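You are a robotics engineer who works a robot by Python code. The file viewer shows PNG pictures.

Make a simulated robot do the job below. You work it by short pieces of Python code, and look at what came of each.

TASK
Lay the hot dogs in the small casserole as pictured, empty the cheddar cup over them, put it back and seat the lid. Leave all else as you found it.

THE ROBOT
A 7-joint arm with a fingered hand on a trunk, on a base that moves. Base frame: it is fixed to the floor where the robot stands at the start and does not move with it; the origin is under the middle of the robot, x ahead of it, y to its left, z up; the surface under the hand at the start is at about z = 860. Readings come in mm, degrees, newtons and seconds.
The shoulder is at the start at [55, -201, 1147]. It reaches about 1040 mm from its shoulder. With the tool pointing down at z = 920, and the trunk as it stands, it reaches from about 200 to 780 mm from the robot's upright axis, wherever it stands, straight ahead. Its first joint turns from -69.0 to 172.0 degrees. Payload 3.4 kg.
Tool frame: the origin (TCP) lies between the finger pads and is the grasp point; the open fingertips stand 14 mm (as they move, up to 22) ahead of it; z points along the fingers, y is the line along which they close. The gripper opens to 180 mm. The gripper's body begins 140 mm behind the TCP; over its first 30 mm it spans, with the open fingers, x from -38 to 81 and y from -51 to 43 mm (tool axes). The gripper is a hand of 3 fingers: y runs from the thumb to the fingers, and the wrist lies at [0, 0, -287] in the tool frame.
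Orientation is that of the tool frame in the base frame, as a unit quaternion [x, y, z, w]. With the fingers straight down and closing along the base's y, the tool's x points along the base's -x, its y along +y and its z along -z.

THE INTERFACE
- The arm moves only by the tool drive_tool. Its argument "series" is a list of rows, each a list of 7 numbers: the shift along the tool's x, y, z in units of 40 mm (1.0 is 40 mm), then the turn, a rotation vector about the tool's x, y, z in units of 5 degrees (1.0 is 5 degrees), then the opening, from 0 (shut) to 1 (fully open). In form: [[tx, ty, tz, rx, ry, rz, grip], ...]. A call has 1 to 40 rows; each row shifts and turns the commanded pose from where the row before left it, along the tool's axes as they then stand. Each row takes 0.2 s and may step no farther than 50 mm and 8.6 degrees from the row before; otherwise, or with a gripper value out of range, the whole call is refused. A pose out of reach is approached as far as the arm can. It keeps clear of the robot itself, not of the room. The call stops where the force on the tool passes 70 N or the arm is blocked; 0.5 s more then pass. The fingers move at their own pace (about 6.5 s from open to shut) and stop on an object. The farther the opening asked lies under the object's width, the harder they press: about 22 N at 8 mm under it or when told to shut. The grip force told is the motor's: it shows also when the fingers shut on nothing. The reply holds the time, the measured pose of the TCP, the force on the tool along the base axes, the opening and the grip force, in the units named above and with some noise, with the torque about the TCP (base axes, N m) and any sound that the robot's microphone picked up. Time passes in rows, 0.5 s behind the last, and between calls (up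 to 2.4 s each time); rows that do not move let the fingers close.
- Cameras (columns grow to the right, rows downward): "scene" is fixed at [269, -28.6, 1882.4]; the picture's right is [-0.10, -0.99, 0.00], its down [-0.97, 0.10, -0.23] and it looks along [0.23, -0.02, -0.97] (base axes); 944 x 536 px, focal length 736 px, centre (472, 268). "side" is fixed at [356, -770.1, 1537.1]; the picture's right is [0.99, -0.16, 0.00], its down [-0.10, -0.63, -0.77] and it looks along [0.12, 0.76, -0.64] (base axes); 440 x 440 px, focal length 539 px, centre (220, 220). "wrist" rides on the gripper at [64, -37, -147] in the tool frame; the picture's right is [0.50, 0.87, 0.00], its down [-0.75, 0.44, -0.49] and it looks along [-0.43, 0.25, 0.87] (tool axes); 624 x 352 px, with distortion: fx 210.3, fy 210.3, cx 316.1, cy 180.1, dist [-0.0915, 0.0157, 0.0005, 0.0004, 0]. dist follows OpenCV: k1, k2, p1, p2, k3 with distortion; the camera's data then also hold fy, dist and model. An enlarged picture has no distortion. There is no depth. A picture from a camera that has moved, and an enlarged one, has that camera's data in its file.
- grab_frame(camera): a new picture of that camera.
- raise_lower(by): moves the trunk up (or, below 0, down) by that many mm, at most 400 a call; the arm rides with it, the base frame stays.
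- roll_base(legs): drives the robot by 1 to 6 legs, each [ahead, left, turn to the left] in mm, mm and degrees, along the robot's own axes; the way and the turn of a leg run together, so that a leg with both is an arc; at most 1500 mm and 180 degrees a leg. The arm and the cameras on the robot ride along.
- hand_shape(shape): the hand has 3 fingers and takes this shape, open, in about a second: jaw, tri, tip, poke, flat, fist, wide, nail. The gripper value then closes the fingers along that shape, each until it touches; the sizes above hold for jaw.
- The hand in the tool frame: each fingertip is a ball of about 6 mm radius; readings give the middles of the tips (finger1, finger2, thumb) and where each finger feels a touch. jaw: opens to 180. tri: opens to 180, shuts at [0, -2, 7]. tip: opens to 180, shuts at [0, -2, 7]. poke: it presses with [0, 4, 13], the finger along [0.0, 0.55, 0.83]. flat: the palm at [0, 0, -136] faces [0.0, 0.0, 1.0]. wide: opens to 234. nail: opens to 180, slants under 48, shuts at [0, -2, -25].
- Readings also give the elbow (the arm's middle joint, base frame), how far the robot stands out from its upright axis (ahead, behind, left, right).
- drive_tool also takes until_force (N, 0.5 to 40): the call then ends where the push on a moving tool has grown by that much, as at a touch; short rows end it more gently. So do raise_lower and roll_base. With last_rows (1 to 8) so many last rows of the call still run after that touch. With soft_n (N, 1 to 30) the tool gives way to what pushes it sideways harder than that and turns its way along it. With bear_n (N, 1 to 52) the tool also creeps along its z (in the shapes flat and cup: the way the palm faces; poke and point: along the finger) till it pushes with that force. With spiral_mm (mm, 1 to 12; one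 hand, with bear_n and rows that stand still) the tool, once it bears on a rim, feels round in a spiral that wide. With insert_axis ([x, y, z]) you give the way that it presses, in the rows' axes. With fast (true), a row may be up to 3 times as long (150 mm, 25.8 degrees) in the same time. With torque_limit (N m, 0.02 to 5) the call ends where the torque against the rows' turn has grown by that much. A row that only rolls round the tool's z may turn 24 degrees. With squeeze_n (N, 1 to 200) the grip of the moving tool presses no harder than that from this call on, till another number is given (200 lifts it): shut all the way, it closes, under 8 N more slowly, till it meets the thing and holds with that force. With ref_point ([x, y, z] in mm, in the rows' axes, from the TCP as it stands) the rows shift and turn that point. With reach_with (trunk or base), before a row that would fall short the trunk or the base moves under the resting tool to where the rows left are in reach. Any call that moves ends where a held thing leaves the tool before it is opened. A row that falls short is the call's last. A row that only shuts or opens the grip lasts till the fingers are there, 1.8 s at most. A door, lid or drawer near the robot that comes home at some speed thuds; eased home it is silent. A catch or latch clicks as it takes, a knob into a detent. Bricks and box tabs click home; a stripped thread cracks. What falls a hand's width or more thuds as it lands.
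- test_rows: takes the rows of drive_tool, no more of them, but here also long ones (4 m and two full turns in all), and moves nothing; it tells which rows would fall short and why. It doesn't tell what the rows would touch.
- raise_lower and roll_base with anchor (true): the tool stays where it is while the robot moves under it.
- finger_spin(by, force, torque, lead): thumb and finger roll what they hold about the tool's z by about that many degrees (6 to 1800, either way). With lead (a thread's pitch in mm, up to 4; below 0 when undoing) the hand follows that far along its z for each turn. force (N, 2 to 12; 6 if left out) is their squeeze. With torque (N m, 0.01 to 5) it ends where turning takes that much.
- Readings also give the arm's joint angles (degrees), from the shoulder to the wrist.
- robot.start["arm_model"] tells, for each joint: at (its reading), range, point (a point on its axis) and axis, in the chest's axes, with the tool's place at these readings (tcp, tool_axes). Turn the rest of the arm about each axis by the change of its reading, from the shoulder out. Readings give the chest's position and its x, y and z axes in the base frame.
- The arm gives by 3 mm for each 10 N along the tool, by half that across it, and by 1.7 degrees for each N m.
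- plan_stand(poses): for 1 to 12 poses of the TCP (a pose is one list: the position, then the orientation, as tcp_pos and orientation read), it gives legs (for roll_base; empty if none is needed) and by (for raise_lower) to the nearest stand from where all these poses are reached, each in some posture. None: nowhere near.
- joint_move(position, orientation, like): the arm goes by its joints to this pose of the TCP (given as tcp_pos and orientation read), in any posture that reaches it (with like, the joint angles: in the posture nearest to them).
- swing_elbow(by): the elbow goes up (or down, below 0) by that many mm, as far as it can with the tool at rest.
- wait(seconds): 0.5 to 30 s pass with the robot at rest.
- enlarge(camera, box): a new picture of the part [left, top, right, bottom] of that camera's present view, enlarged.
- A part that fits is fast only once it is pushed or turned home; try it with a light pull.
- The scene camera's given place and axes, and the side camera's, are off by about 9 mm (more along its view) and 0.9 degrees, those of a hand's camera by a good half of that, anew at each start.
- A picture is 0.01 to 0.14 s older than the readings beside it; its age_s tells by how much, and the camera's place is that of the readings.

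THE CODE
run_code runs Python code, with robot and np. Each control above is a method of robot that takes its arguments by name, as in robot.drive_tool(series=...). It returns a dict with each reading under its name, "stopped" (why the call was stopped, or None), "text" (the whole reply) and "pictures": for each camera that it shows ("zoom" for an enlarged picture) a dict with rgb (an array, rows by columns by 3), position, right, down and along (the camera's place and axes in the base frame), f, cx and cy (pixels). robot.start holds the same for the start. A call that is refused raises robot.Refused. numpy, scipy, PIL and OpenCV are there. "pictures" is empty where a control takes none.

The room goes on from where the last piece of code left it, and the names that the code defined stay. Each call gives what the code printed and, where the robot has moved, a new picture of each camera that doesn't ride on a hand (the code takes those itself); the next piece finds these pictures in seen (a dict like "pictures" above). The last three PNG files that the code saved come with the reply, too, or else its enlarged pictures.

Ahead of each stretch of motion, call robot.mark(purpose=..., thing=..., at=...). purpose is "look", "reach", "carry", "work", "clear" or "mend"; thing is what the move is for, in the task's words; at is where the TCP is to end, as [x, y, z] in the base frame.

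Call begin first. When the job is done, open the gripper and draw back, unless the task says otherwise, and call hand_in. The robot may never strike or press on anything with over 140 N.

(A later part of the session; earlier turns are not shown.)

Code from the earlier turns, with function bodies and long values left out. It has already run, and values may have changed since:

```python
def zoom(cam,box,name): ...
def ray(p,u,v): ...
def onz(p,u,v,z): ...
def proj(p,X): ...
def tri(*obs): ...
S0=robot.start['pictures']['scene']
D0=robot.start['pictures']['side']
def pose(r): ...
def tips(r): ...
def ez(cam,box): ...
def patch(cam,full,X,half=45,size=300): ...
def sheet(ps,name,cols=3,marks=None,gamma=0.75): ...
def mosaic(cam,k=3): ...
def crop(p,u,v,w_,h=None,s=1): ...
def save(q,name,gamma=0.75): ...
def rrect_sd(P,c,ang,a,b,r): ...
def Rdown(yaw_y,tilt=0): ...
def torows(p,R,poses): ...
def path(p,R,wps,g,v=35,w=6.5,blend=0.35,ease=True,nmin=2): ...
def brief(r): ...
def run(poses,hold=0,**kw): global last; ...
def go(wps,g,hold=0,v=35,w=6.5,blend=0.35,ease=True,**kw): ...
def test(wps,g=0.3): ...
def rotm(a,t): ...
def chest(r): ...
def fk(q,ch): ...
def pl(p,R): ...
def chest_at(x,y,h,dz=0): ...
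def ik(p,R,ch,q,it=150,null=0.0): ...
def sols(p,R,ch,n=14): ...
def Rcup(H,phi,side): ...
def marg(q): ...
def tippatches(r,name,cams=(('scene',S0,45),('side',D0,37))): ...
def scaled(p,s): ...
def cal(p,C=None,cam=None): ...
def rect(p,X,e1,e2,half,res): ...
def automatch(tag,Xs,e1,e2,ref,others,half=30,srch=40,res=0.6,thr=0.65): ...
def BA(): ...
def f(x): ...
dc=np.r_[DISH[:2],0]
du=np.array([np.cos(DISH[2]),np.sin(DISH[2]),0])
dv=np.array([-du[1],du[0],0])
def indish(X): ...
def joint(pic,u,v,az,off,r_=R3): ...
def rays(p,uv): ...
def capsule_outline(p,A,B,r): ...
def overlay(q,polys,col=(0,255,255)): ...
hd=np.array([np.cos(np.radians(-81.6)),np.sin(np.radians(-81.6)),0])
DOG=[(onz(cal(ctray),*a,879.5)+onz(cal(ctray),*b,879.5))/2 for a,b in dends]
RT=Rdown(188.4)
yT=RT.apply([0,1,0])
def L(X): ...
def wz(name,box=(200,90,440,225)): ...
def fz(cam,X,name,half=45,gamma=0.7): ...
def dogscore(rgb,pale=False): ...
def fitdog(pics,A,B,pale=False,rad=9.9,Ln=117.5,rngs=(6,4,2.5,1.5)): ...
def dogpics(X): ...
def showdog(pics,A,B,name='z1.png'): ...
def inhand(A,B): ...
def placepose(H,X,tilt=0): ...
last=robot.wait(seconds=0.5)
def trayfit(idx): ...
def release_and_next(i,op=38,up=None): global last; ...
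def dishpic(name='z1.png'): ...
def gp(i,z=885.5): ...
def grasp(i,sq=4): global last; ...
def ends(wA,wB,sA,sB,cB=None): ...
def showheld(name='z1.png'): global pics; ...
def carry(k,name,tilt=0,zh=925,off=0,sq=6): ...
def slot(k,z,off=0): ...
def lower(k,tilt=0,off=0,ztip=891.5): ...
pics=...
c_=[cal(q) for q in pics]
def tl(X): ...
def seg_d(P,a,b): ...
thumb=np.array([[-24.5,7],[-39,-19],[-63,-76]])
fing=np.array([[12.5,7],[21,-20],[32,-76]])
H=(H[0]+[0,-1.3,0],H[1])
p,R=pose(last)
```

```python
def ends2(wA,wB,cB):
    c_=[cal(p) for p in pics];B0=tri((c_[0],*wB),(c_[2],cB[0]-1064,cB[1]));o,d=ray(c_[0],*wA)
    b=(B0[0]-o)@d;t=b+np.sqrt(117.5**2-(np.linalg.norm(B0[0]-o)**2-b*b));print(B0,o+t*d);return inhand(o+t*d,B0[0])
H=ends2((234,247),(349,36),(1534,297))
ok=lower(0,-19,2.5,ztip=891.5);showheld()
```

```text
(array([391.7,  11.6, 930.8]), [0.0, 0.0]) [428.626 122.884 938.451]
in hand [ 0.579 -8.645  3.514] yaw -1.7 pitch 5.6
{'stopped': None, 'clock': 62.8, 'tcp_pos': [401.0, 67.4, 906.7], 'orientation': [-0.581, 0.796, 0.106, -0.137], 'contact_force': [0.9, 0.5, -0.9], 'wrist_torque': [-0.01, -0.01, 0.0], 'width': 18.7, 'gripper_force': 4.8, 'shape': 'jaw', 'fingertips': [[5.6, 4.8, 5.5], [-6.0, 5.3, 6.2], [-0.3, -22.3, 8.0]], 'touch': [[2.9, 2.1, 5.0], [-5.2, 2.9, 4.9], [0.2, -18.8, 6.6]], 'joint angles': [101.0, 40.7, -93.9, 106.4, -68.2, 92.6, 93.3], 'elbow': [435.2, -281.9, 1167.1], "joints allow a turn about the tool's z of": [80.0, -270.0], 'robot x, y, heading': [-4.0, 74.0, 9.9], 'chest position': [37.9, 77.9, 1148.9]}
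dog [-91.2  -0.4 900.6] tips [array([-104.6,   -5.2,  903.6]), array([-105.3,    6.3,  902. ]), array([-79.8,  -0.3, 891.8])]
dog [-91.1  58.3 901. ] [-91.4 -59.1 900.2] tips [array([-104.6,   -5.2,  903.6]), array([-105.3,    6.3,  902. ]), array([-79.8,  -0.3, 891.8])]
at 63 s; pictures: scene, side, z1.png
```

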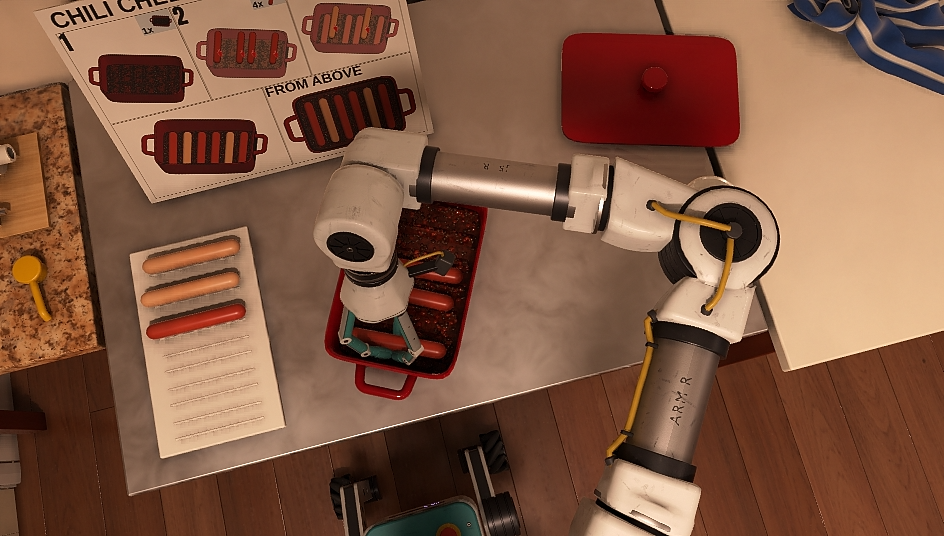

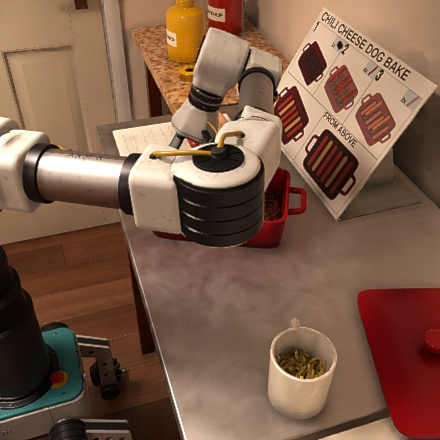

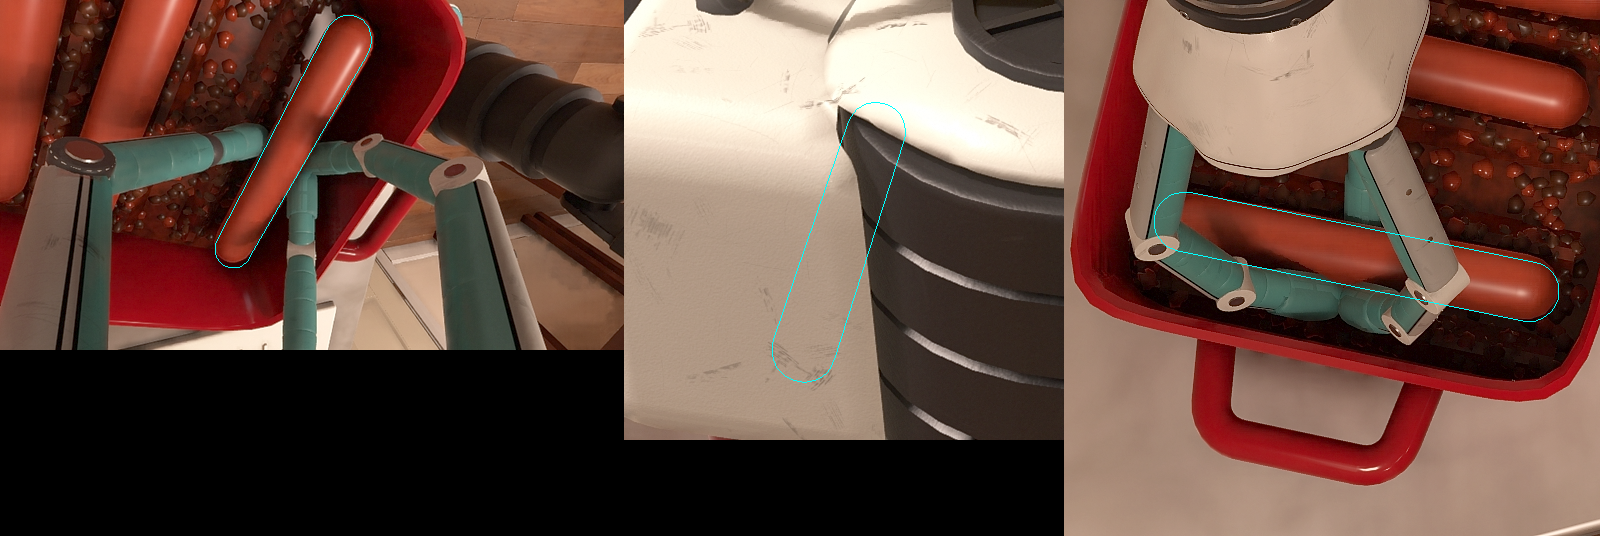

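```python
o=trayfit(range(3))
for i in o: DOG[i]=o[i]
def gp(i,z=885.7): 
    X=DOG[i]+8.0*yT;X[2]=z;return X
release_and_next(2,op=32,up=np.array([0,0,1.])+0.2*du)
a=wz('z2.png',(170,70,470,270))
grasp(2)
pics=dogpics(DOG[2]);showdog(pics,DOG[2]-58.7*hd,DOG[2]+58.7*hd)
```

```text
2 was [465.3 335.8 879.5] now 467.0 336.4 22.0 137.2 8.4
1 was [510.8 343.6 879.5] now 512.5 344.0 21.9 136.8 8.4
0 was [557.8 341.1 879.5] now 559.5 341.7 22.1 137.3 8.4
{'stopped': None, 'clock': 64.4, 'tcp_pos': [400.9, 67.3, 906.8], 'orientation': [-0.581, 0.796, 0.106, -0.137], 'contact_force': [0.5, 0.5, 0.4], 'mean force': [-0.05, 0.03, 0.4], 'wrist_torque': [0.01, -0.01, 0.03], 'width': 32.8, 'gripper_force': 0.1, 'shape': 'jaw', 'fingertips': [[19.3, 11.3, 7.2], [-20.3, 10.2, 6.7], [-0.8, -21.8, 7.1]], 'joint angles': [101.0, 40.7, -93.9, 106.4, -68.2, 92.7, 93.3], 'elbow': [435.2, -281.9, 1167.1], "joints allow a turn about the tool's z of": [80.0, -270.0], 'robot x, y, heading': [-4.0, 74.0, 9.9], 'chest position': [37.8, 78.0, 1148.9]}
{'stopped': None, 'clock': 68.8, 'tcp_pos': [458.6, 337.0, 901.4], 'orientation': [0.758, -0.653, 0.0, -0.001], 'contact_force': [-1.2, 0.5, 0.4], 'wrist_torque': [-0.02, 0.02, -0.01], 'width': 41.4, 'gripper_force': 0.1, 'shape': 'jaw', 'fingertips': [[22.9, 13.3, 7.0], [-24.5, 12.8, 8.0], [0.2, -27.4, 7.0]], 'joint angles': [105.3, 0.5, -94.8, 76.4, -80.9, 87.5, 76.8], 'elbow': [456.4, -19.5, 1203.3], "joints allow a turn about the tool's z of": [100.0, -240.0], 'robot x, y, heading': [-3.9, 74.0, 9.9], 'chest position': [38.1, 81.2, 1148.4]}
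{'stopped': None, 'clock': 70.3, 'tcp_pos': [459.3, 336.0, 887.2], 'orientation': [0.758, -0.653, 0.0, -0.001], 'contact_force': [-0.1, 0.1, -0.8], 'wrist_torque': [-0.03, 0.02, 0.01], 'width': 41.4, 'gripper_force': 0.0, 'shape': 'jaw', 'fingertips': [[22.9, 13.3, 7.0], [-24.5, 12.8, 8.0], [0.2, -27.4, 7.0]], 'joint angles': [104.2, 0.6, -95.5, 76.7, -81.8, 86.4, 76.9], 'elbow': [457.9, -21.3, 1194.4], "joints allow a turn about the tool's z of": [100.0, -240.0], 'robot x, y, heading': [-4.0, 74.0, 9.9], 'chest position': [38.1, 81.2, 1148.4]}
{'stopped': None, 'clock': 72.5, 'tcp_pos': [459.1, 335.9, 887.0], 'orientation': [0.758, -0.653, 0.0, -0.001], 'contact_force': [0.1, -0.3, -0.2], 'mean force': [-0.16, -0.23, -0.04], 'wrist_torque': [-0.03, 0.0, 0.0], 'width': 22.7, 'gripper_force': 3.9, 'shape': 'jaw', 'fingertips': [[4.7, 5.5, 8.5], [-9.1, 6.4, 6.6], [-0.4, -23.6, 7.1]], 'touch': [[5.1, 2.7, 8.7], [-9.4, 0.1, 6.9], [-0.4, -19.9, 6.2]], 'joint angles': [104.2, 0.6, -95.5, 76.7, -81.8, 86.4, 76.9], 'elbow': [457.9, -21.3, 1194.4], "joints allow a turn about the tool's z of": [100.0, -240.0], 'robot x, y, heading': [-4.0, 74.0, 9.9], 'chest position': [38.0, 81.1, 1148.4]}
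at 73 s; pictures: scene, side, z2.png, z1.png
```

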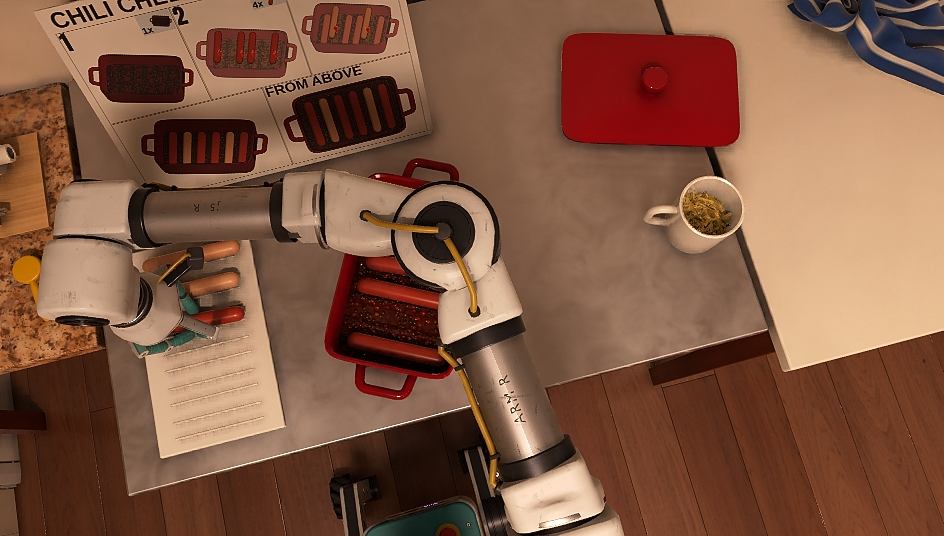

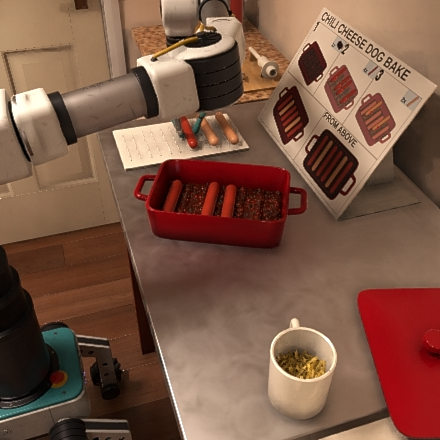

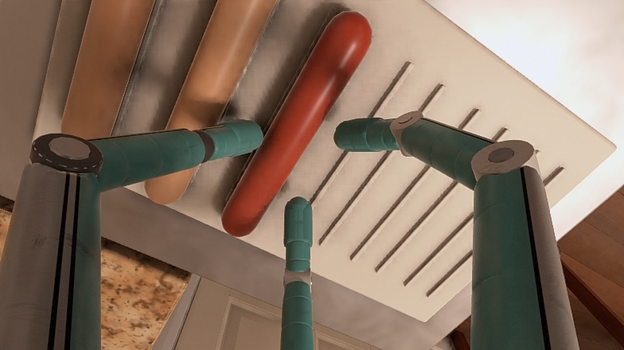

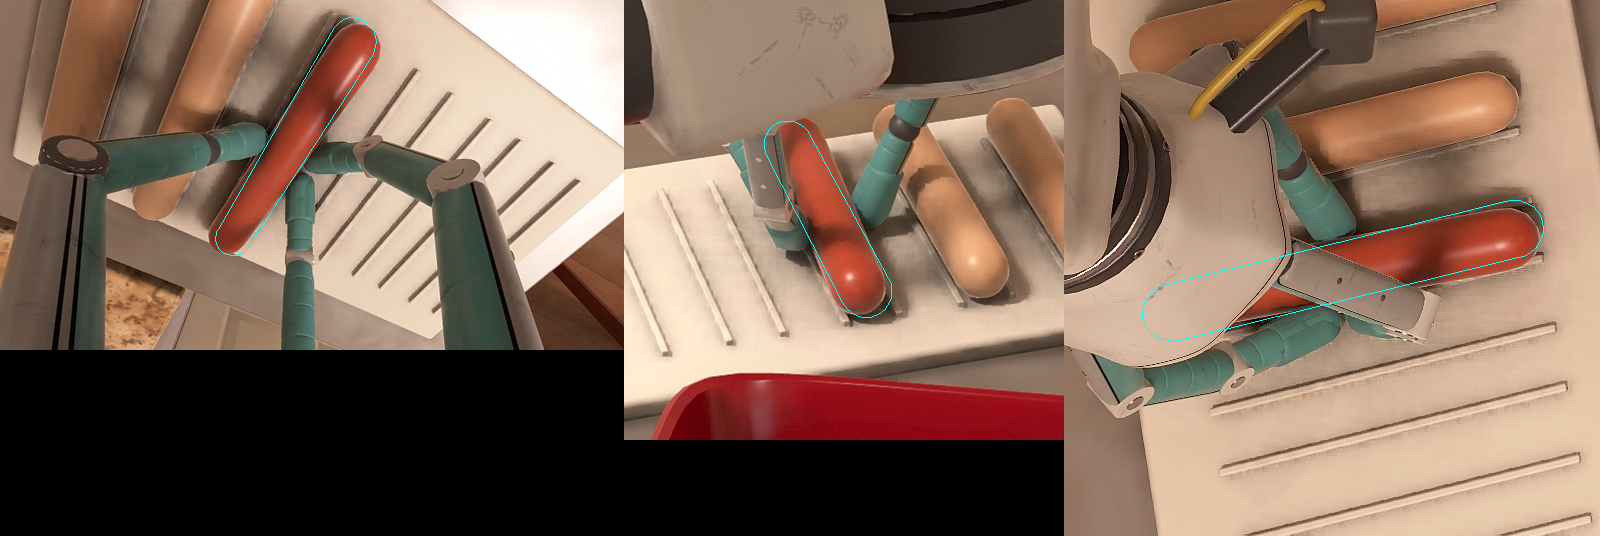

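```python
H=ends((226,238),(357,46),(798,141),(857,288),(1510,236))
carry(5,'red hot dog',tilt=18,zh=935,off=-2.5,sq=5)
```

```text
(array([462.4, 396.3, 880.6]), [0.4, 0.4]) (array([472.9, 278.3, 881.4]), [1.1, 0.7, 0.7]) 118.468941077398
in hand [-0.111 -8.654  6.013] yaw 3.4 pitch -0.5
{'stopped': None, 'clock': 77.8, 'tcp_pos': [571.5, 12.8, 936.5], 'orientation': [-0.611, 0.776, -0.127, 0.091], 'contact_force': [0.2, -1.1, 0.3], 'wrist_torque': [-0.01, 0.01, 0.03], 'width': 23.4, 'gripper_force': 4.7, 'shape': 'jaw', 'fingertips': [[4.2, 4.3, 6.4], [-8.8, 5.6, 6.0], [-0.2, -25.1, 7.2]], 'touch': [[5.3, 1.1, 6.6], [-8.6, 0.4, 5.0], [0.5, -20.6, 5.4]], 'joint angles': [114.0, 44.5, -98.8, 108.9, -95.5, 89.3, 87.1], 'elbow': [411.6, -307.0, 1232.8], "joints allow a turn about the tool's z of": [80.0, -250.0], 'robot x, y, heading': [-4.0, 74.0, 9.9], 'chest position': [38.8, 76.6, 1149.9]}
dog [ 90.9  57.7 933.3] [ 90.7 -59.7 933.6] tips [array([ 78.9,  -6. , 929.1]), array([ 76.8,   6.9, 928.9]), array([106.8,   0.1, 937.4])]
at 78 s; pictures: scene, side, z1.png
```

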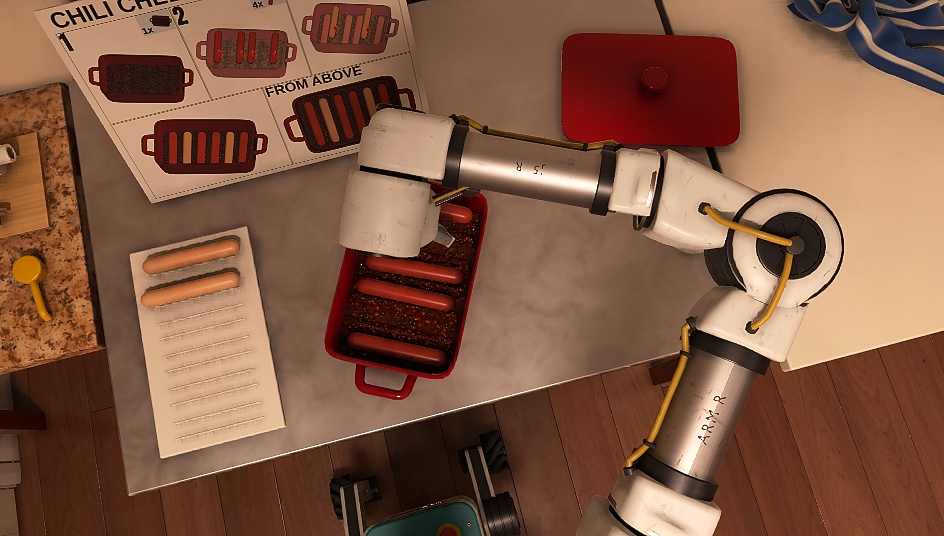

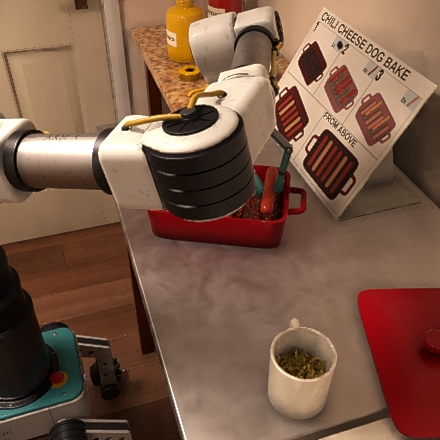

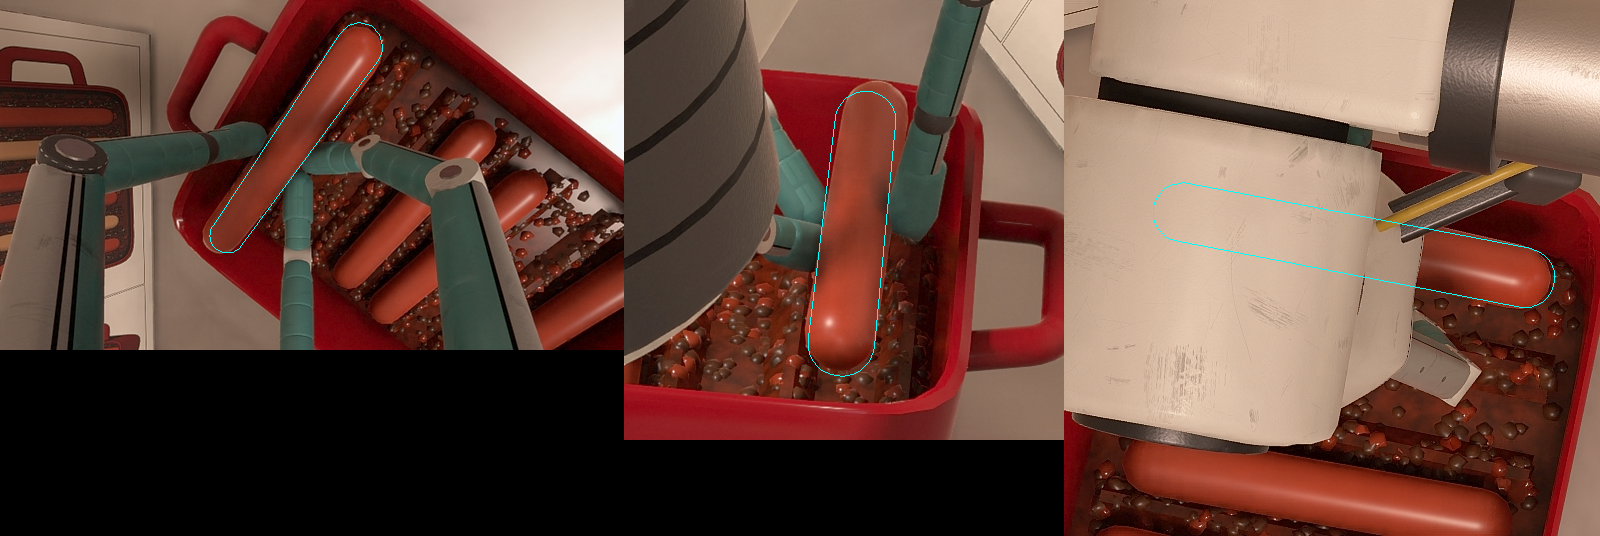

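```python
H=ends((220,238),(357,47),(878,111),(840,337),(1522,279))
ok=lower(5,19,-2.5,ztip=891.5);showheld('z3.png')
if ok:
    o=trayfit(range(2))
    for i in o: DOG[i]=o[i]
    def gp(i,z=885.0): 
        X=DOG[i]+8.0*yT;X[2]=z;return X
    release_and_next(1,op=33,up=np.array([0,0,1.])-0.2*du)
    grasp(1)
    pics=dogpics(DOG[1]);showdog(pics,DOG[1]-58.7*hd,DOG[1]+58.7*hd)
```

```text
(array([602.8,  69.7, 934.8]), [0.6, 0.6]) (array([563.8, -45.3, 935.7]), [1.2, 0.2, 1.0]) 121.43644428259582
in hand [ -2.228 -10.665   4.739] yaw 4.9 pitch -1.2
{'stopped': None, 'clock': 80.3, 'tcp_pos': [569.7, 11.8, 902.8], 'orientation': [-0.619, 0.768, -0.131, 0.1], 'contact_force': [0.1, -0.7, -0.6], 'wrist_torque': [-0.01, -0.02, 0.0], 'width': 22.6, 'gripper_force': 4.8, 'shape': 'jaw', 'fingertips': [[4.2, 4.3, 6.4], [-8.8, 5.6, 6.0], [-0.2, -25.1, 7.2]], 'touch': [[4.4, 1.3, 6.7], [-8.9, -0.5, 6.1], [0.3, -21.0, 6.1]], 'joint angles': [110.9, 45.1, -100.1, 111.4, -100.0, 86.4, 88.4], 'elbow': [412.5, -310.8, 1216.1], "joints allow a turn about the tool's z of": [80.0, -260.0], 'robot x, y, heading': [-4.0, 74.0, 9.9], 'chest position': [38.8, 76.6, 1149.9]}
dog [ 90.7   0.  901.8] tips [array([ 77.7,  -7.5, 895.4]), array([ 75.3,   5.3, 895.2]), array([105.3,  -0.8, 904.1])]
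dog [ 91.1  58.7 901.7] [ 90.3 -58.7 901.8] tips [array([ 77.7,  -7.5, 895.4]), array([ 75.3,   5.3, 895.2]), array([105.3,  -0.8, 904.1])]
at 80 s; pictures: scene, side, z3.png
```

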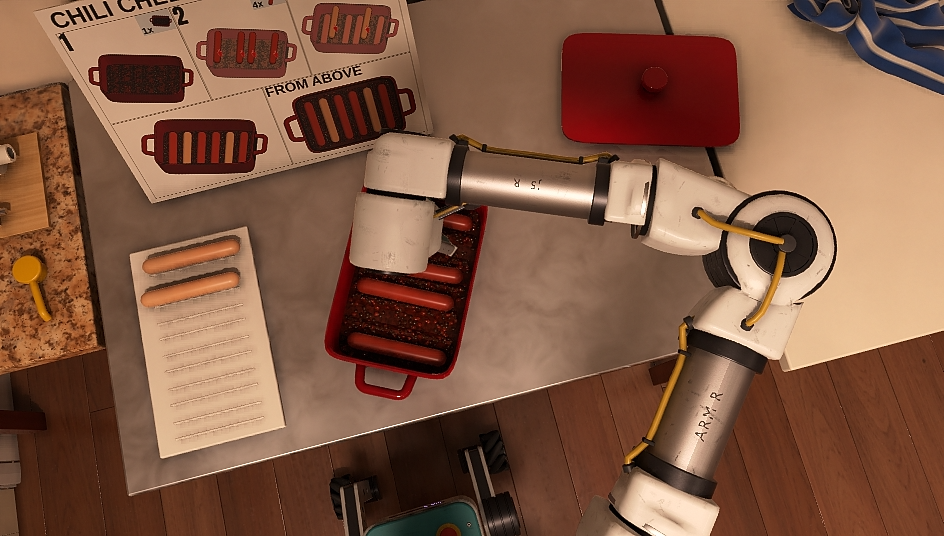

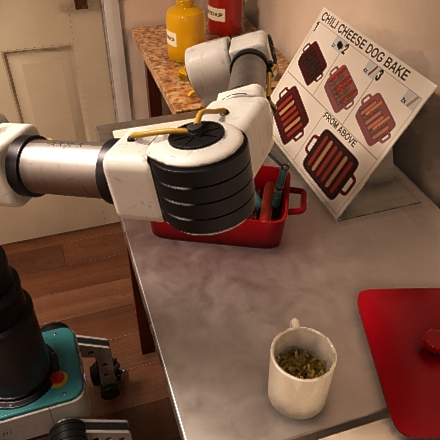

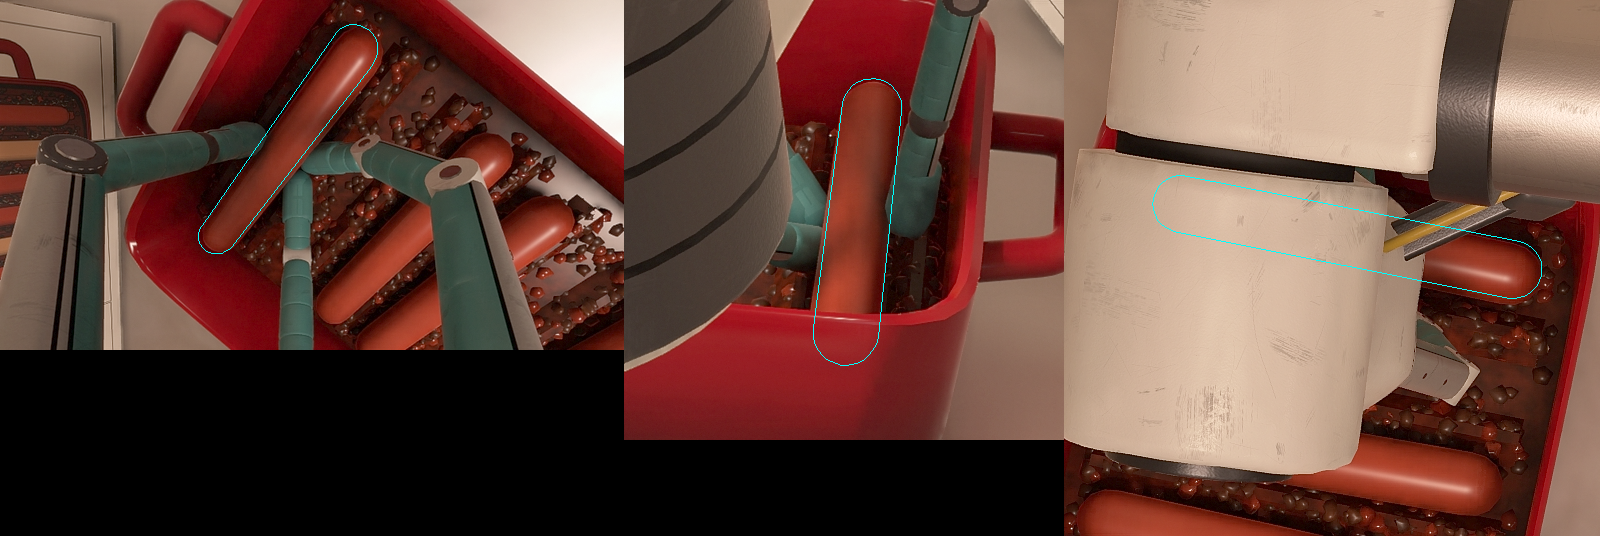

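```python
cmd=None
def here():
    return cmd[1:] if cmd is not None and cmd[0] is last else pose(last)
def run(poses,hold=0,**kw):
    global last,cmd
    p,R=here();poses=list(poses)+[poses[-1]]*hold;rows=torows(p,R,poses)
    for i in range(0,len(rows),40):
        last=robot.drive_tool(series=rows[i:i+40],**kw)
        if last['stopped']: break
    cmd=None if last['stopped'] or hold>=2 else (last,np.array(poses[-1][0]),poses[-1][1])
    brief(last);return last
def go(wps,g,hold=0,v=35,w=6.5,blend=0.35,ease=True,**kw):
    return run(path(*here(),wps,g,v,w,blend,ease),hold,**kw)
def release_and_next(i,op=38,up=None,sink=0):
    p,R=here();up=np.array([0,0,1.]) if up is None else up
    top=p+up*(975-p[2])/up[2]
    robot.mark(purpose='clear',thing='hot dog',at=L(top))
    run(([(p-[0,0,sink],R,0)] if sink else [])+[(p+[0,0,0.7-sink],R,op/180)],hold=3)
    robot.mark(purpose='reach',thing=('pale' if i<2 else 'red')+' hot dog',at=L(gp(i)))
    go([(top,R,18),(gp(i,970),RT),(gp(i,903),RT,16)],lambda s:(op if s<0.3 else 42)/180,v=32,blend=0.48)
o=trayfit(range(2))
for i in o: DOG[i]=o[i]
def gp(i,z=885.3): 
    X=DOG[i]+8.0*yT;X[2]=z;return X
test([(pose(last)[0]+[0,0,75],pose(last)[1]),(gp(1,970),RT),(gp(1),RT),(gp(0,970),RT),(gp(0),RT)])
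release_and_next(1,op=33,up=np.array([0,0,1.])-0.2*du,sink=3.5)
grasp(1)
pics=dogpics(DOG[1]);showdog(pics,DOG[1]-58.7*hd,DOG[1]+58.7*hd)
```

```text
1 was [512.5 344.  879.5] now 512.6 344.1 21.8 137.1 8.4
0 was [559.5 341.7 879.5] now 559.5 341.8 22.1 137.2 8.4
every row is in reach
fingertips at the last pose, as now bent (base frame): [[546.0, 337.0, 877.0], [544.0, 350.0, 878.0], [575.0, 345.0, 877.0]]
{'stopped': None, 'clock': 82.3, 'tcp_pos': [570.4, 14.1, 900.5], 'orientation': [-0.62, 0.767, -0.132, 0.1], 'contact_force': [0.5, 0.7, 2.4], 'mean force': [0.39, 0.19, 2.42], 'wrist_torque': [0.0, 0.0, 0.01], 'width': 25.0, 'gripper_force': 0.0, 'shape': 'jaw', 'fingertips': [[9.3, 7.3, 7.2], [-13.6, 6.8, 6.0], [0.3, -22.3, 7.3]], 'touch': [[5.8, 10.1, 14.3], None, [-0.1, -18.1, 11.0]], 'joint angles': [110.6, 45.0, -100.1, 111.3, -100.3, 86.2, 88.5], 'elbow': [413.5, -308.7, 1213.1], "joints allow a turn about the tool's z of": [80.0, -260.0], 'robot x, y, heading': [-3.9, 74.0, 9.9], 'chest position': [38.4, 76.7, 1150.0]}
{'stopped': None, 'clock': 87.5, 'tcp_pos': [502.8, 341.5, 901.9], 'orientation': [0.757, -0.653, -0.001, 0.001], 'contact_force': [0.3, 0.5, -0.9], 'wrist_torque': [-0.02, -0.05, 0.0], 'width': 42.8, 'gripper_force': 0.0, 'shape': 'jaw', 'fingertips': [[22.9, 13.7, 7.1], [-23.7, 14.5, 7.0], [0.2, -26.0, 6.8]], 'joint angles': [104.3, -0.5, -94.5, 67.8, -81.4, 88.7, 69.5], 'elbow': [456.0, -13.3, 1195.7], "joints allow a turn about the tool's z of": [100.0, -240.0], 'robot x, y, heading': [-3.9, 74.0, 9.9], 'chest position': [37.5, 80.8, 1150.1]}
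{'stopped': None, 'clock': 88.9, 'tcp_pos': [504.6, 341.2, 885.2], 'orientation': [0.757, -0.653, -0.001, 0.0], 'contact_force': [-0.9, -0.3, -0.8], 'wrist_torque': [0.0, 0.0, 0.02], 'width': 42.7, 'gripper_force': 0.0, 'shape': 'jaw', 'fingertips': [[22.9, 13.7, 7.1], [-23.7, 14.5, 7.0], [0.2, -26.0, 6.8]], 'joint angles': [103.0, -0.6, -95.3, 67.8, -82.3, 87.5, 69.5], 'elbow': [459.6, -10.7, 1185.2], "joints allow a turn about the tool's z of": [100.0, -240.0], 'robot x, y, heading': [-4.0, 74.0, 9.9], 'chest position': [37.5, 80.9, 1150.1]}
{'stopped': None, 'clock': 91.1, 'tcp_pos': [503.7, 340.9, 885.9], 'orientation': [0.757, -0.653, -0.002, 0.001], 'contact_force': [-1.3, -0.9, 1.1], 'mean force': [-0.68, -0.14, 1.19], 'wrist_torque': [-0.01, -0.01, 0.01], 'width': 20.5, 'gripper_force': 3.3, 'shape': 'jaw', 'fingertips': [[5.5, 4.7, 7.4], [-4.7, 4.7, 7.2], [0.5, -25.5, 7.3]], 'touch': [None, None, [-0.1, -21.6, 7.1]], 'joint angles': [102.9, -0.6, -95.3, 67.8, -82.3, 87.5, 69.4], 'elbow': [459.6, -10.7, 1185.2], "joints allow a turn about the tool's z of": [100.0, -240.0], 'robot x, y, heading': [-4.0, 74.0, 9.9], 'chest position': [37.1, 80.6, 1150.1]}
at 91 s; pictures: scene, side, z1.png
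```

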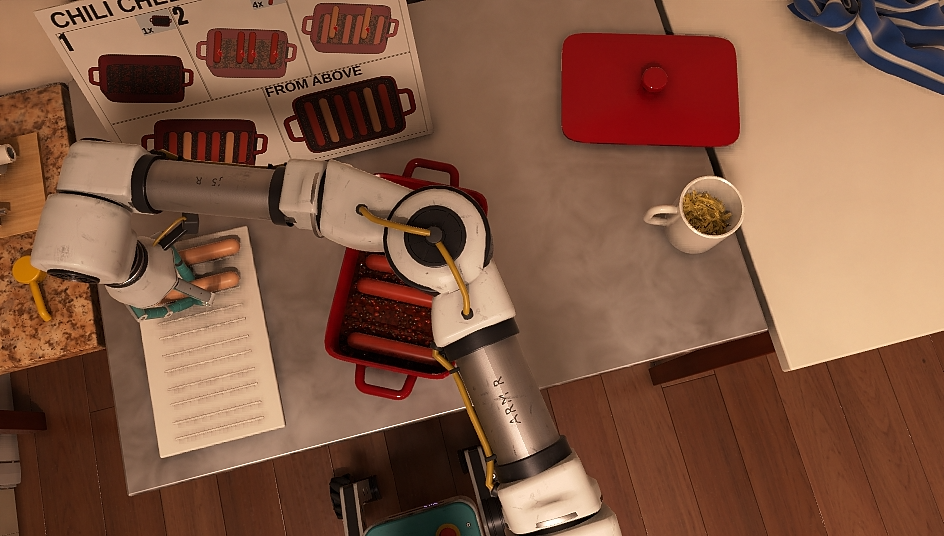

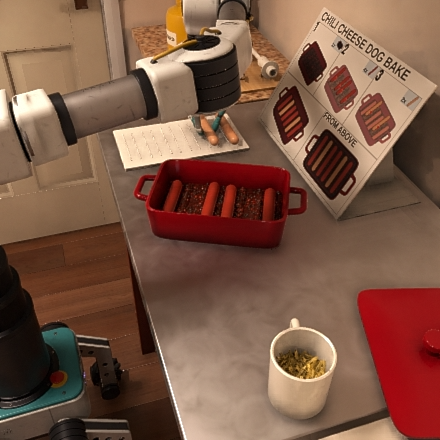

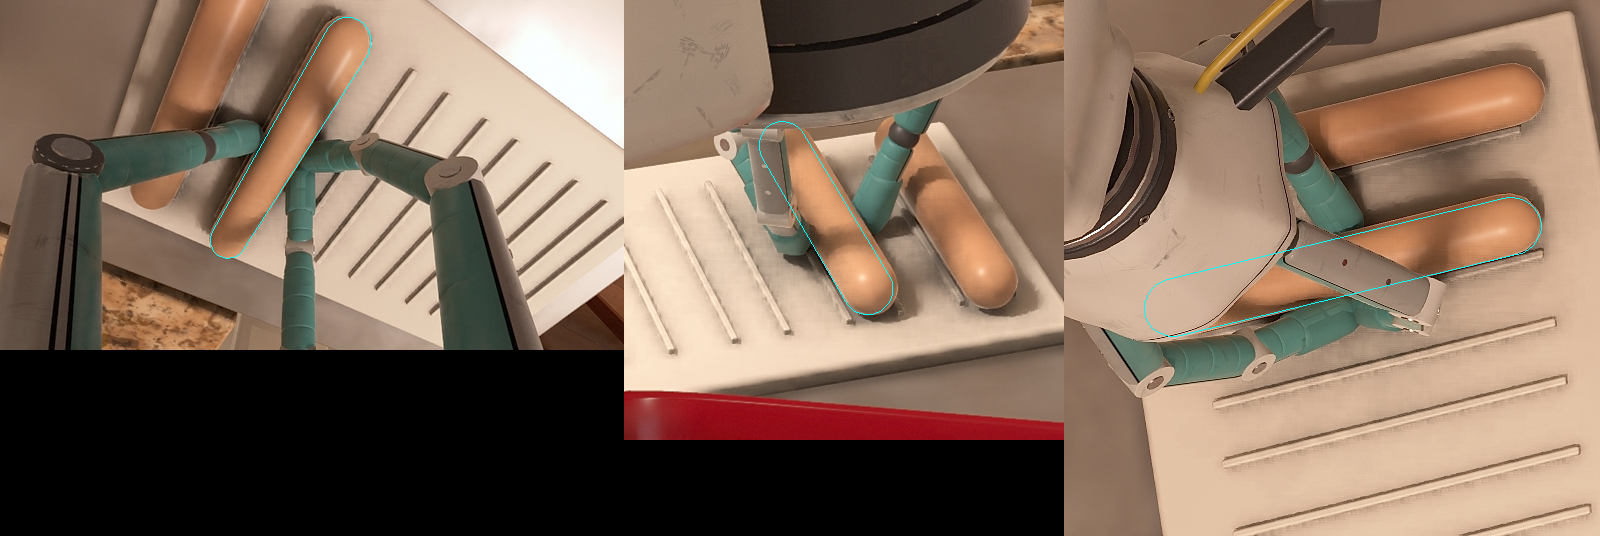

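```python
b=fz('side',slot(2.5,884),'z2.png',80)
q=overlay(b,[capsule_outline(cal(b),slot(k,884)-58.7*dv,slot(k,884)+58.7*dv,9.9) for k in range(6)]);save(q,'z2.png')
H=ends((226,241),(347,39),(786,143),(870,286),(1511,224))
carry(1,'pale hot dog',zh=935,sq=5)
```

```text
(array([505.3, 402.7, 880.5]), [0.1, 0.1]) (array([522. , 285.1, 881.3]), [0.8, 0.1, 0.8]) 118.78253238586889
in hand [ -1.499 -10.303   4.96 ] yaw 0.4 pitch -0.5
{'stopped': None, 'clock': 96.0, 'tcp_pos': [431.5, 56.6, 938.5], 'orientation': [-0.598, 0.801, 0.001, 0.006], 'contact_force': [-0.1, -0.5, -0.4], 'wrist_torque': [0.0, 0.0, 0.02], 'width': 20.0, 'gripper_force': 4.4, 'shape': 'jaw', 'fingertips': [[5.5, 4.7, 7.4], [-4.7, 4.7, 7.2], [0.5, -25.5, 7.3]], 'touch': [None, None, [-0.5, -22.3, 5.8]], 'joint angles': [110.2, 43.2, -93.1, 117.0, -79.2, 90.6, 100.1], 'elbow': [418.9, -299.1, 1218.0], "joints allow a turn about the tool's z of": [70.0, -270.0], 'robot x, y, heading': [-4.0, 74.0, 9.9], 'chest position': [37.5, 77.4, 1149.9]}
dog [-55.7  59.7 933.8] [-55.5 -57.7 933.5] tips [array([-70.5,  -6.1, 931. ]), array([-70.6,   4.1, 931.3]), array([-40.4,  -0.9, 931.3])]
at 96 s; pictures: scene, side, z2.png, z1.png
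```

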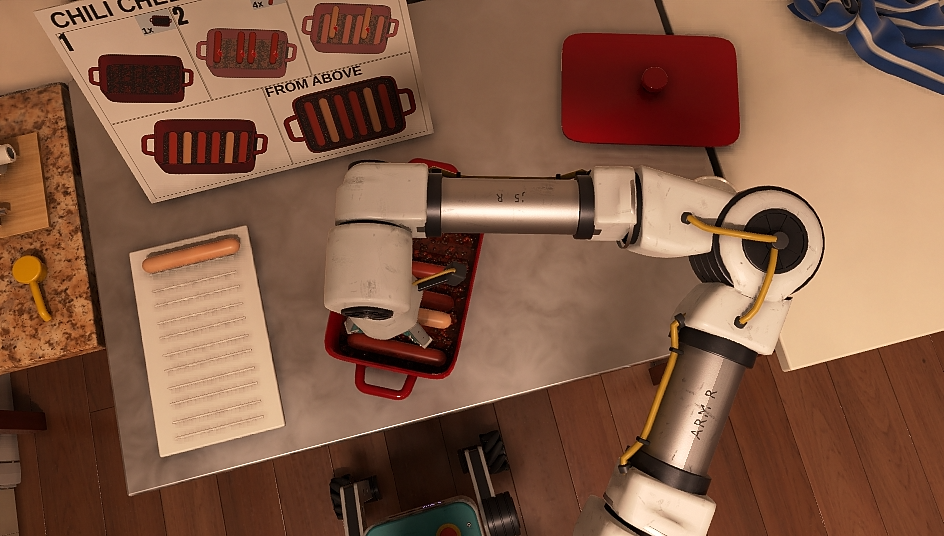

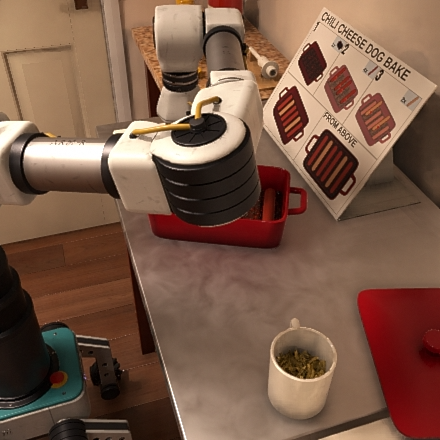

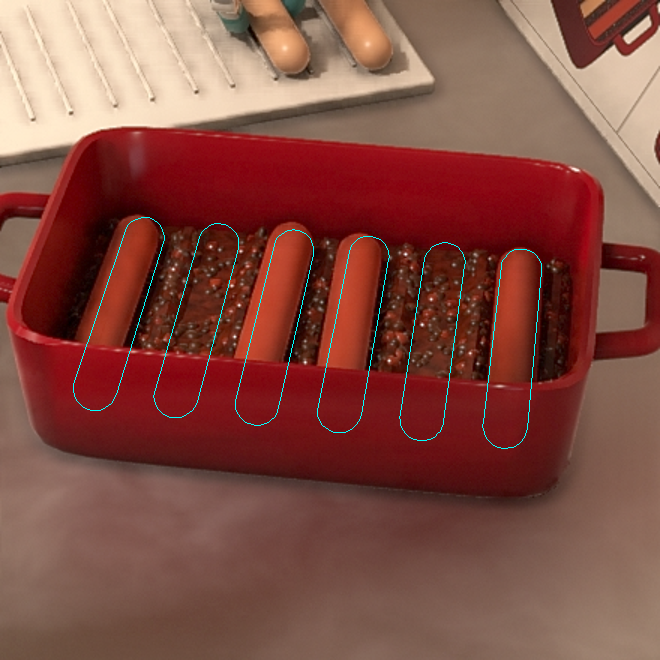

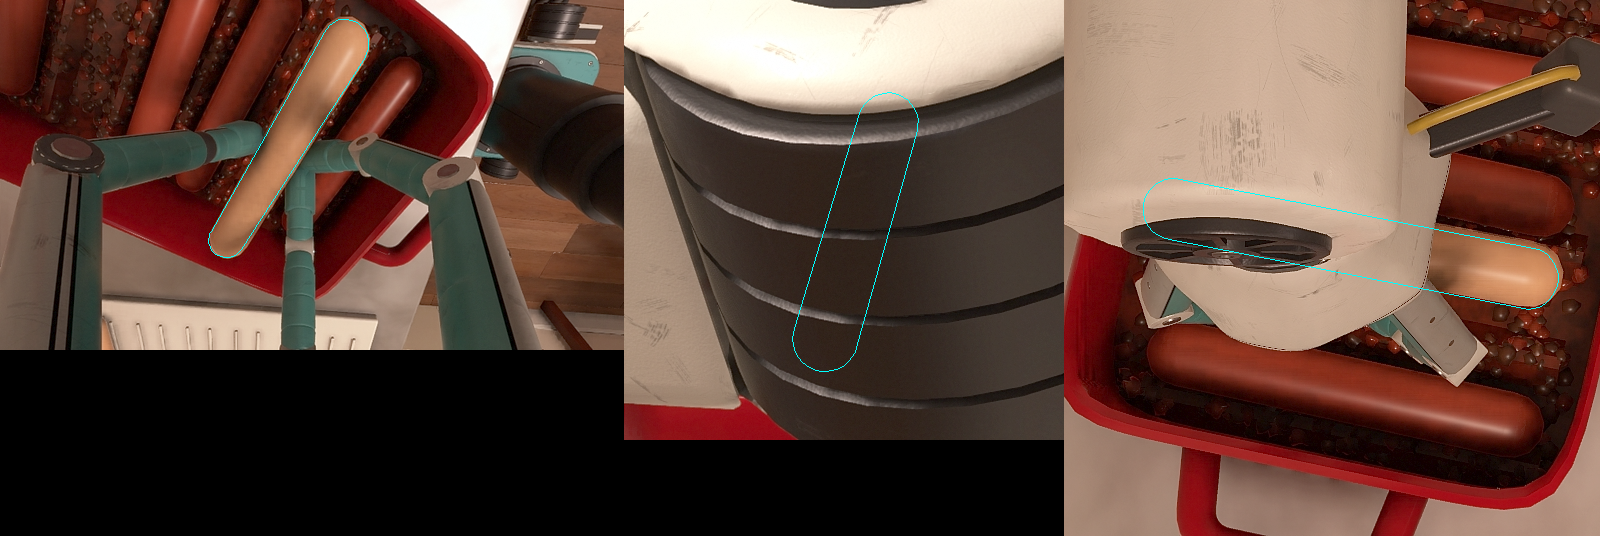

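```python
ok=lower(1,0,0.5,ztip=892.5)
if ok:
    o=trayfit(range(1))
    for i in o: DOG[i]=o[i]
    release_and_next(0,op=31)
    grasp(0)
    pics=dogpics(DOG[0]);showdog(pics,DOG[0]-58.7*hd,DOG[0]+58.7*hd)
else: showheld()
```

```text
{'stopped': None, 'clock': 98.7, 'tcp_pos': [431.7, 56.1, 898.4], 'orientation': [-0.598, 0.801, 0.001, 0.006], 'contact_force': [0.3, 0.1, -0.9], 'wrist_torque': [-0.02, 0.02, 0.0], 'width': 20.0, 'gripper_force': 4.7, 'shape': 'jaw', 'fingertips': [[5.5, 4.7, 7.4], [-4.7, 4.7, 7.2], [0.5, -25.5, 7.3]], 'touch': [None, None, [-0.3, -22.2, 6.5]], 'joint angles': [106.5, 43.3, -95.0, 117.9, -83.6, 87.8, 100.7], 'elbow': [421.4, -298.9, 1195.9], "joints allow a turn about the tool's z of": [70.0, -270.0], 'robot x, y, heading': [-4.0, 74.0, 9.9], 'chest position': [37.6, 77.4, 1149.9]}
dog [-55.3   0.6 893.5] tips [array([-70.2,  -6.5, 890.9]), array([-70.3,   3.7, 891.2]), array([-40. ,  -1.3, 891.2])]
0 was [559.5 341.8 879.5] now 561.2 341.9 22.1 137.1 8.4
{'stopped': None, 'clock': 100.4, 'tcp_pos': [432.3, 56.1, 898.7], 'orientation': [-0.598, 0.801, 0.001, 0.006], 'contact_force': [-0.4, -0.1, 0.4], 'mean force': [0.1, 0.37, -0.11], 'wrist_torque': [-0.02, -0.01, 0.01], 'width': 33.7, 'gripper_force': 0.1, 'shape': 'jaw', 'fingertips': [[18.6, 11.4, 9.0], [-19.1, 11.1, 6.8], [0.4, -24.8, 7.3]], 'joint angles': [106.5, 43.2, -95.0, 117.8, -83.5, 87.9, 100.7], 'elbow': [421.4, -298.9, 1195.9], "joints allow a turn about the tool's z of": [70.0, -270.0], 'robot x, y, heading': [-4.0, 74.0, 9.9], 'chest position': [37.5, 77.4, 1149.9]}
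{'stopped': None, 'clock': 105.1, 'tcp_pos': [553.1, 342.2, 902.3], 'orientation': [0.757, -0.653, 0.0, 0.002], 'contact_force': [1.3, -0.5, 0.7], 'wrist_torque': [-0.02, 0.02, 0.0], 'width': 42.1, 'gripper_force': 0.0, 'shape': 'jaw', 'fingertips': [[24.6, 14.4, 8.1], [-23.5, 13.8, 7.5], [0.7, -28.2, 6.7]], 'joint angles': [103.5, -2.3, -94.6, 57.2, -81.9, 89.8, 60.8], 'elbow': [454.9, 1.5, 1189.2], "joints allow a turn about the tool's z of": [110.0, -230.0], 'robot x, y, heading': [-4.0, 74.0, 9.9], 'chest position': [39.1, 79.9, 1148.0]}
{'stopped': None, 'clock': 106.7, 'tcp_pos': [553.0, 341.4, 885.7], 'orientation': [0.756, -0.654, 0.0, 0.003], 'contact_force': [0.4, -0.4, 0.1], 'wrist_torque': [0.03, 0.02, -0.03], 'width': 42.1, 'gripper_force': 0.1, 'shape': 'jaw', 'fingertips': [[24.6, 14.4, 8.1], [-23.5, 13.8, 7.5], [0.7, -28.2, 6.7]], 'joint angles': [102.2, -2.3, -95.2, 57.5, -82.6, 88.6, 61.0], 'elbow': [454.8, 0.1, 1180.8], "joints allow a turn about the tool's z of": [110.0, -230.0], 'robot x, y, heading': [-4.0, 74.0, 9.9], 'chest position': [39.1, 79.9, 1148.0]}
{'stopped': None, 'clock': 108.8, 'tcp_pos': [552.5, 341.4, 885.6], 'orientation': [0.757, -0.653, -0.001, 0.003], 'contact_force': [-1.9, 0.1, 0.5], 'mean force': [-0.29, -0.1, 0.35], 'wrist_torque': [0.02, -0.02, 0.01], 'width': 20.9, 'gripper_force': 4.3, 'shape': 'jaw', 'fingertips': [[4.7, 6.0, 7.2], [-7.1, 6.4, 5.3], [0.6, -23.6, 6.5]], 'touch': [[3.6, 1.2, 6.9], [-7.1, 1.6, 8.1], [0.1, -20.0, 6.7]], 'joint angles': [102.2, -2.3, -95.2, 57.5, -82.6, 88.6, 61.0], 'elbow': [454.8, 0.1, 1180.8], "joints allow a turn about the tool's z of": [110.0, -230.0], 'robot x, y, heading': [-4.0, 74.0, 9.9], 'chest position': [38.9, 79.7, 1148.0]}
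at 109 s; pictures: scene, side, z1.png
```

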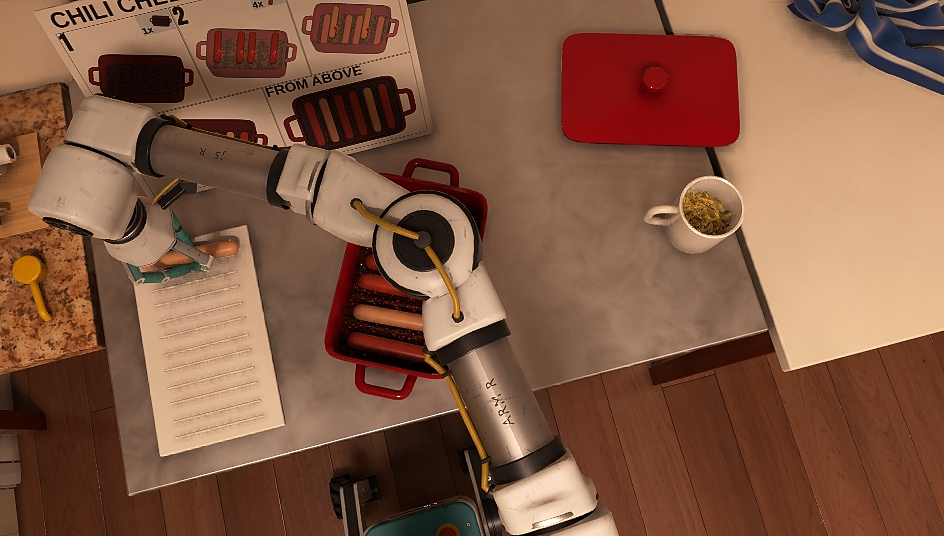

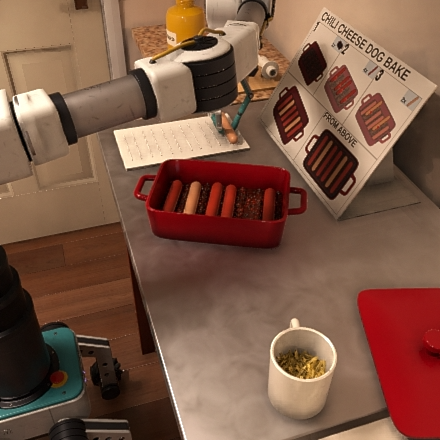

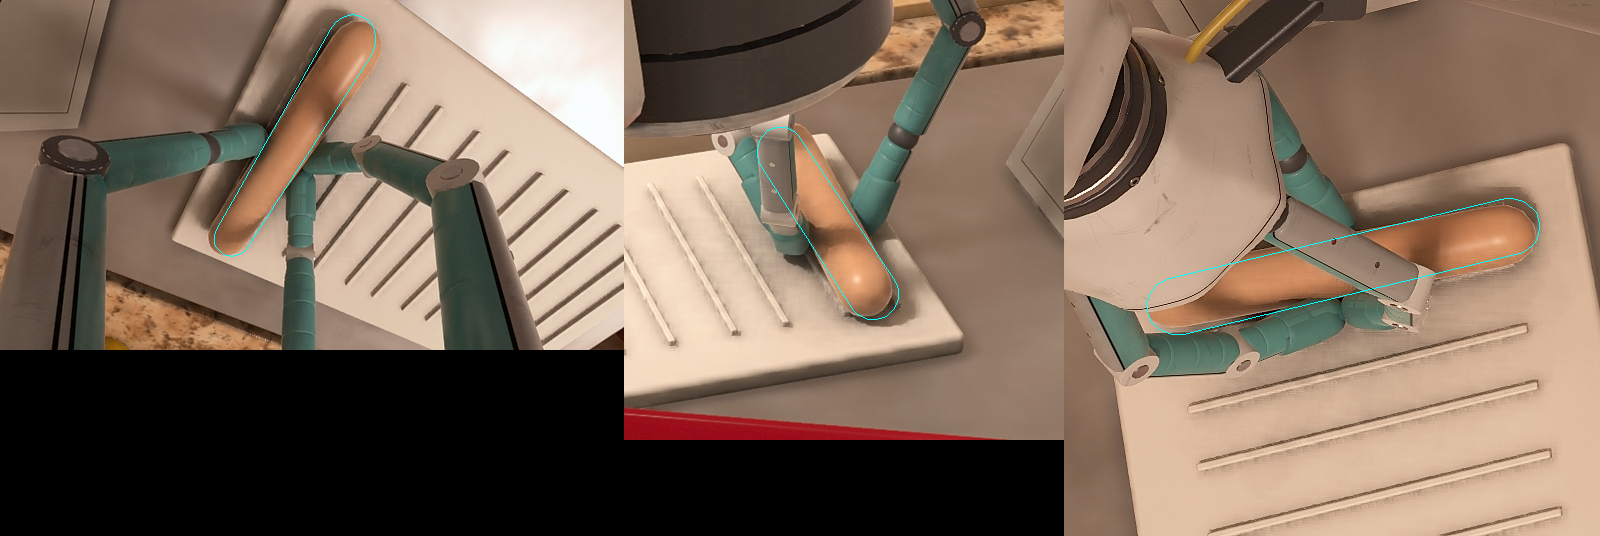

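```python
cupS=patch('scene',S0,[530,-360,930],50,536);cupS['cam']='scene'
cupD=patch('side',D0,[530,-373,915],58,440);cupD['cam']='side'
lidS=ez('scene',[535,22,770,156]);lidS['cam']='scene'
lidD=ez('side',[366,305,440,379]);lidD['cam']='side'
b=fz('side',slot(2.5,884),'z2.png',80)
q=overlay(b,[capsule_outline(cal(b),slot(k,884)-58.7*dv,slot(k,884)+58.7*dv,9.9) for k in range(6)]);save(q,'z2.png')
H=ends((226,238),(358,45),(790,148),(865,290),(1506,232))
p,R=here();tp,tR=placepose(H,slot(4,935));top=tp.copy();top[2]=985
robot.mark(purpose='carry',thing='pale hot dog',at=L(placepose(H,slot(4,893))[0]))
go([(p+[-3,-8,90],R,15),(top,tR),(tp,tR,14)],0,v=28,blend=0.48,squeeze_n=5);showheld()
```

```text
(array([556.2, 400.6, 880.9]), [0.5, 0.5]) (array([566.9, 283.7, 881.9]), [0.7, 0.5, 0.8]) 117.39292994043554
in hand [ 0.576 -9.087  4.148] yaw 3.2 pitch -0.3
{'stopped': None, 'clock': 114.0, 'tcp_pos': [540.6, 24.5, 938.0], 'orientation': [-0.618, 0.786, 0.004, 0.002], 'contact_force': [-0.3, -0.6, -0.7], 'wrist_torque': [-0.01, 0.0, -0.01], 'width': 20.7, 'gripper_force': 4.9, 'shape': 'jaw', 'fingertips': [[3.9, 3.8, 7.6], [-7.8, 4.1, 6.1], [-0.4, -24.8, 6.8]], 'touch': [[4.3, -0.4, 5.9], [-7.4, 0.2, 5.2], [0.4, -20.9, 5.8]], 'joint angles': [108.3, 44.8, -93.9, 99.9, -81.3, 92.6, 78.6], 'elbow': [415.1, -310.9, 1204.4], "joints allow a turn about the tool's z of": [90.0, -250.0], 'robot x, y, heading': [-4.0, 74.0, 9.9], 'chest position': [37.5, 76.4, 1150.1]}
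dog [ 56.7  59.2 933.9] [ 57.  -58.2 933.7] tips [array([ 44.2,  -3.5, 930.4]), array([ 43.2,   8.1, 932. ]), array([ 72.5,   2.4, 931.1])]
at 114 s; pictures: scene, side, z2.png, z1.png
```

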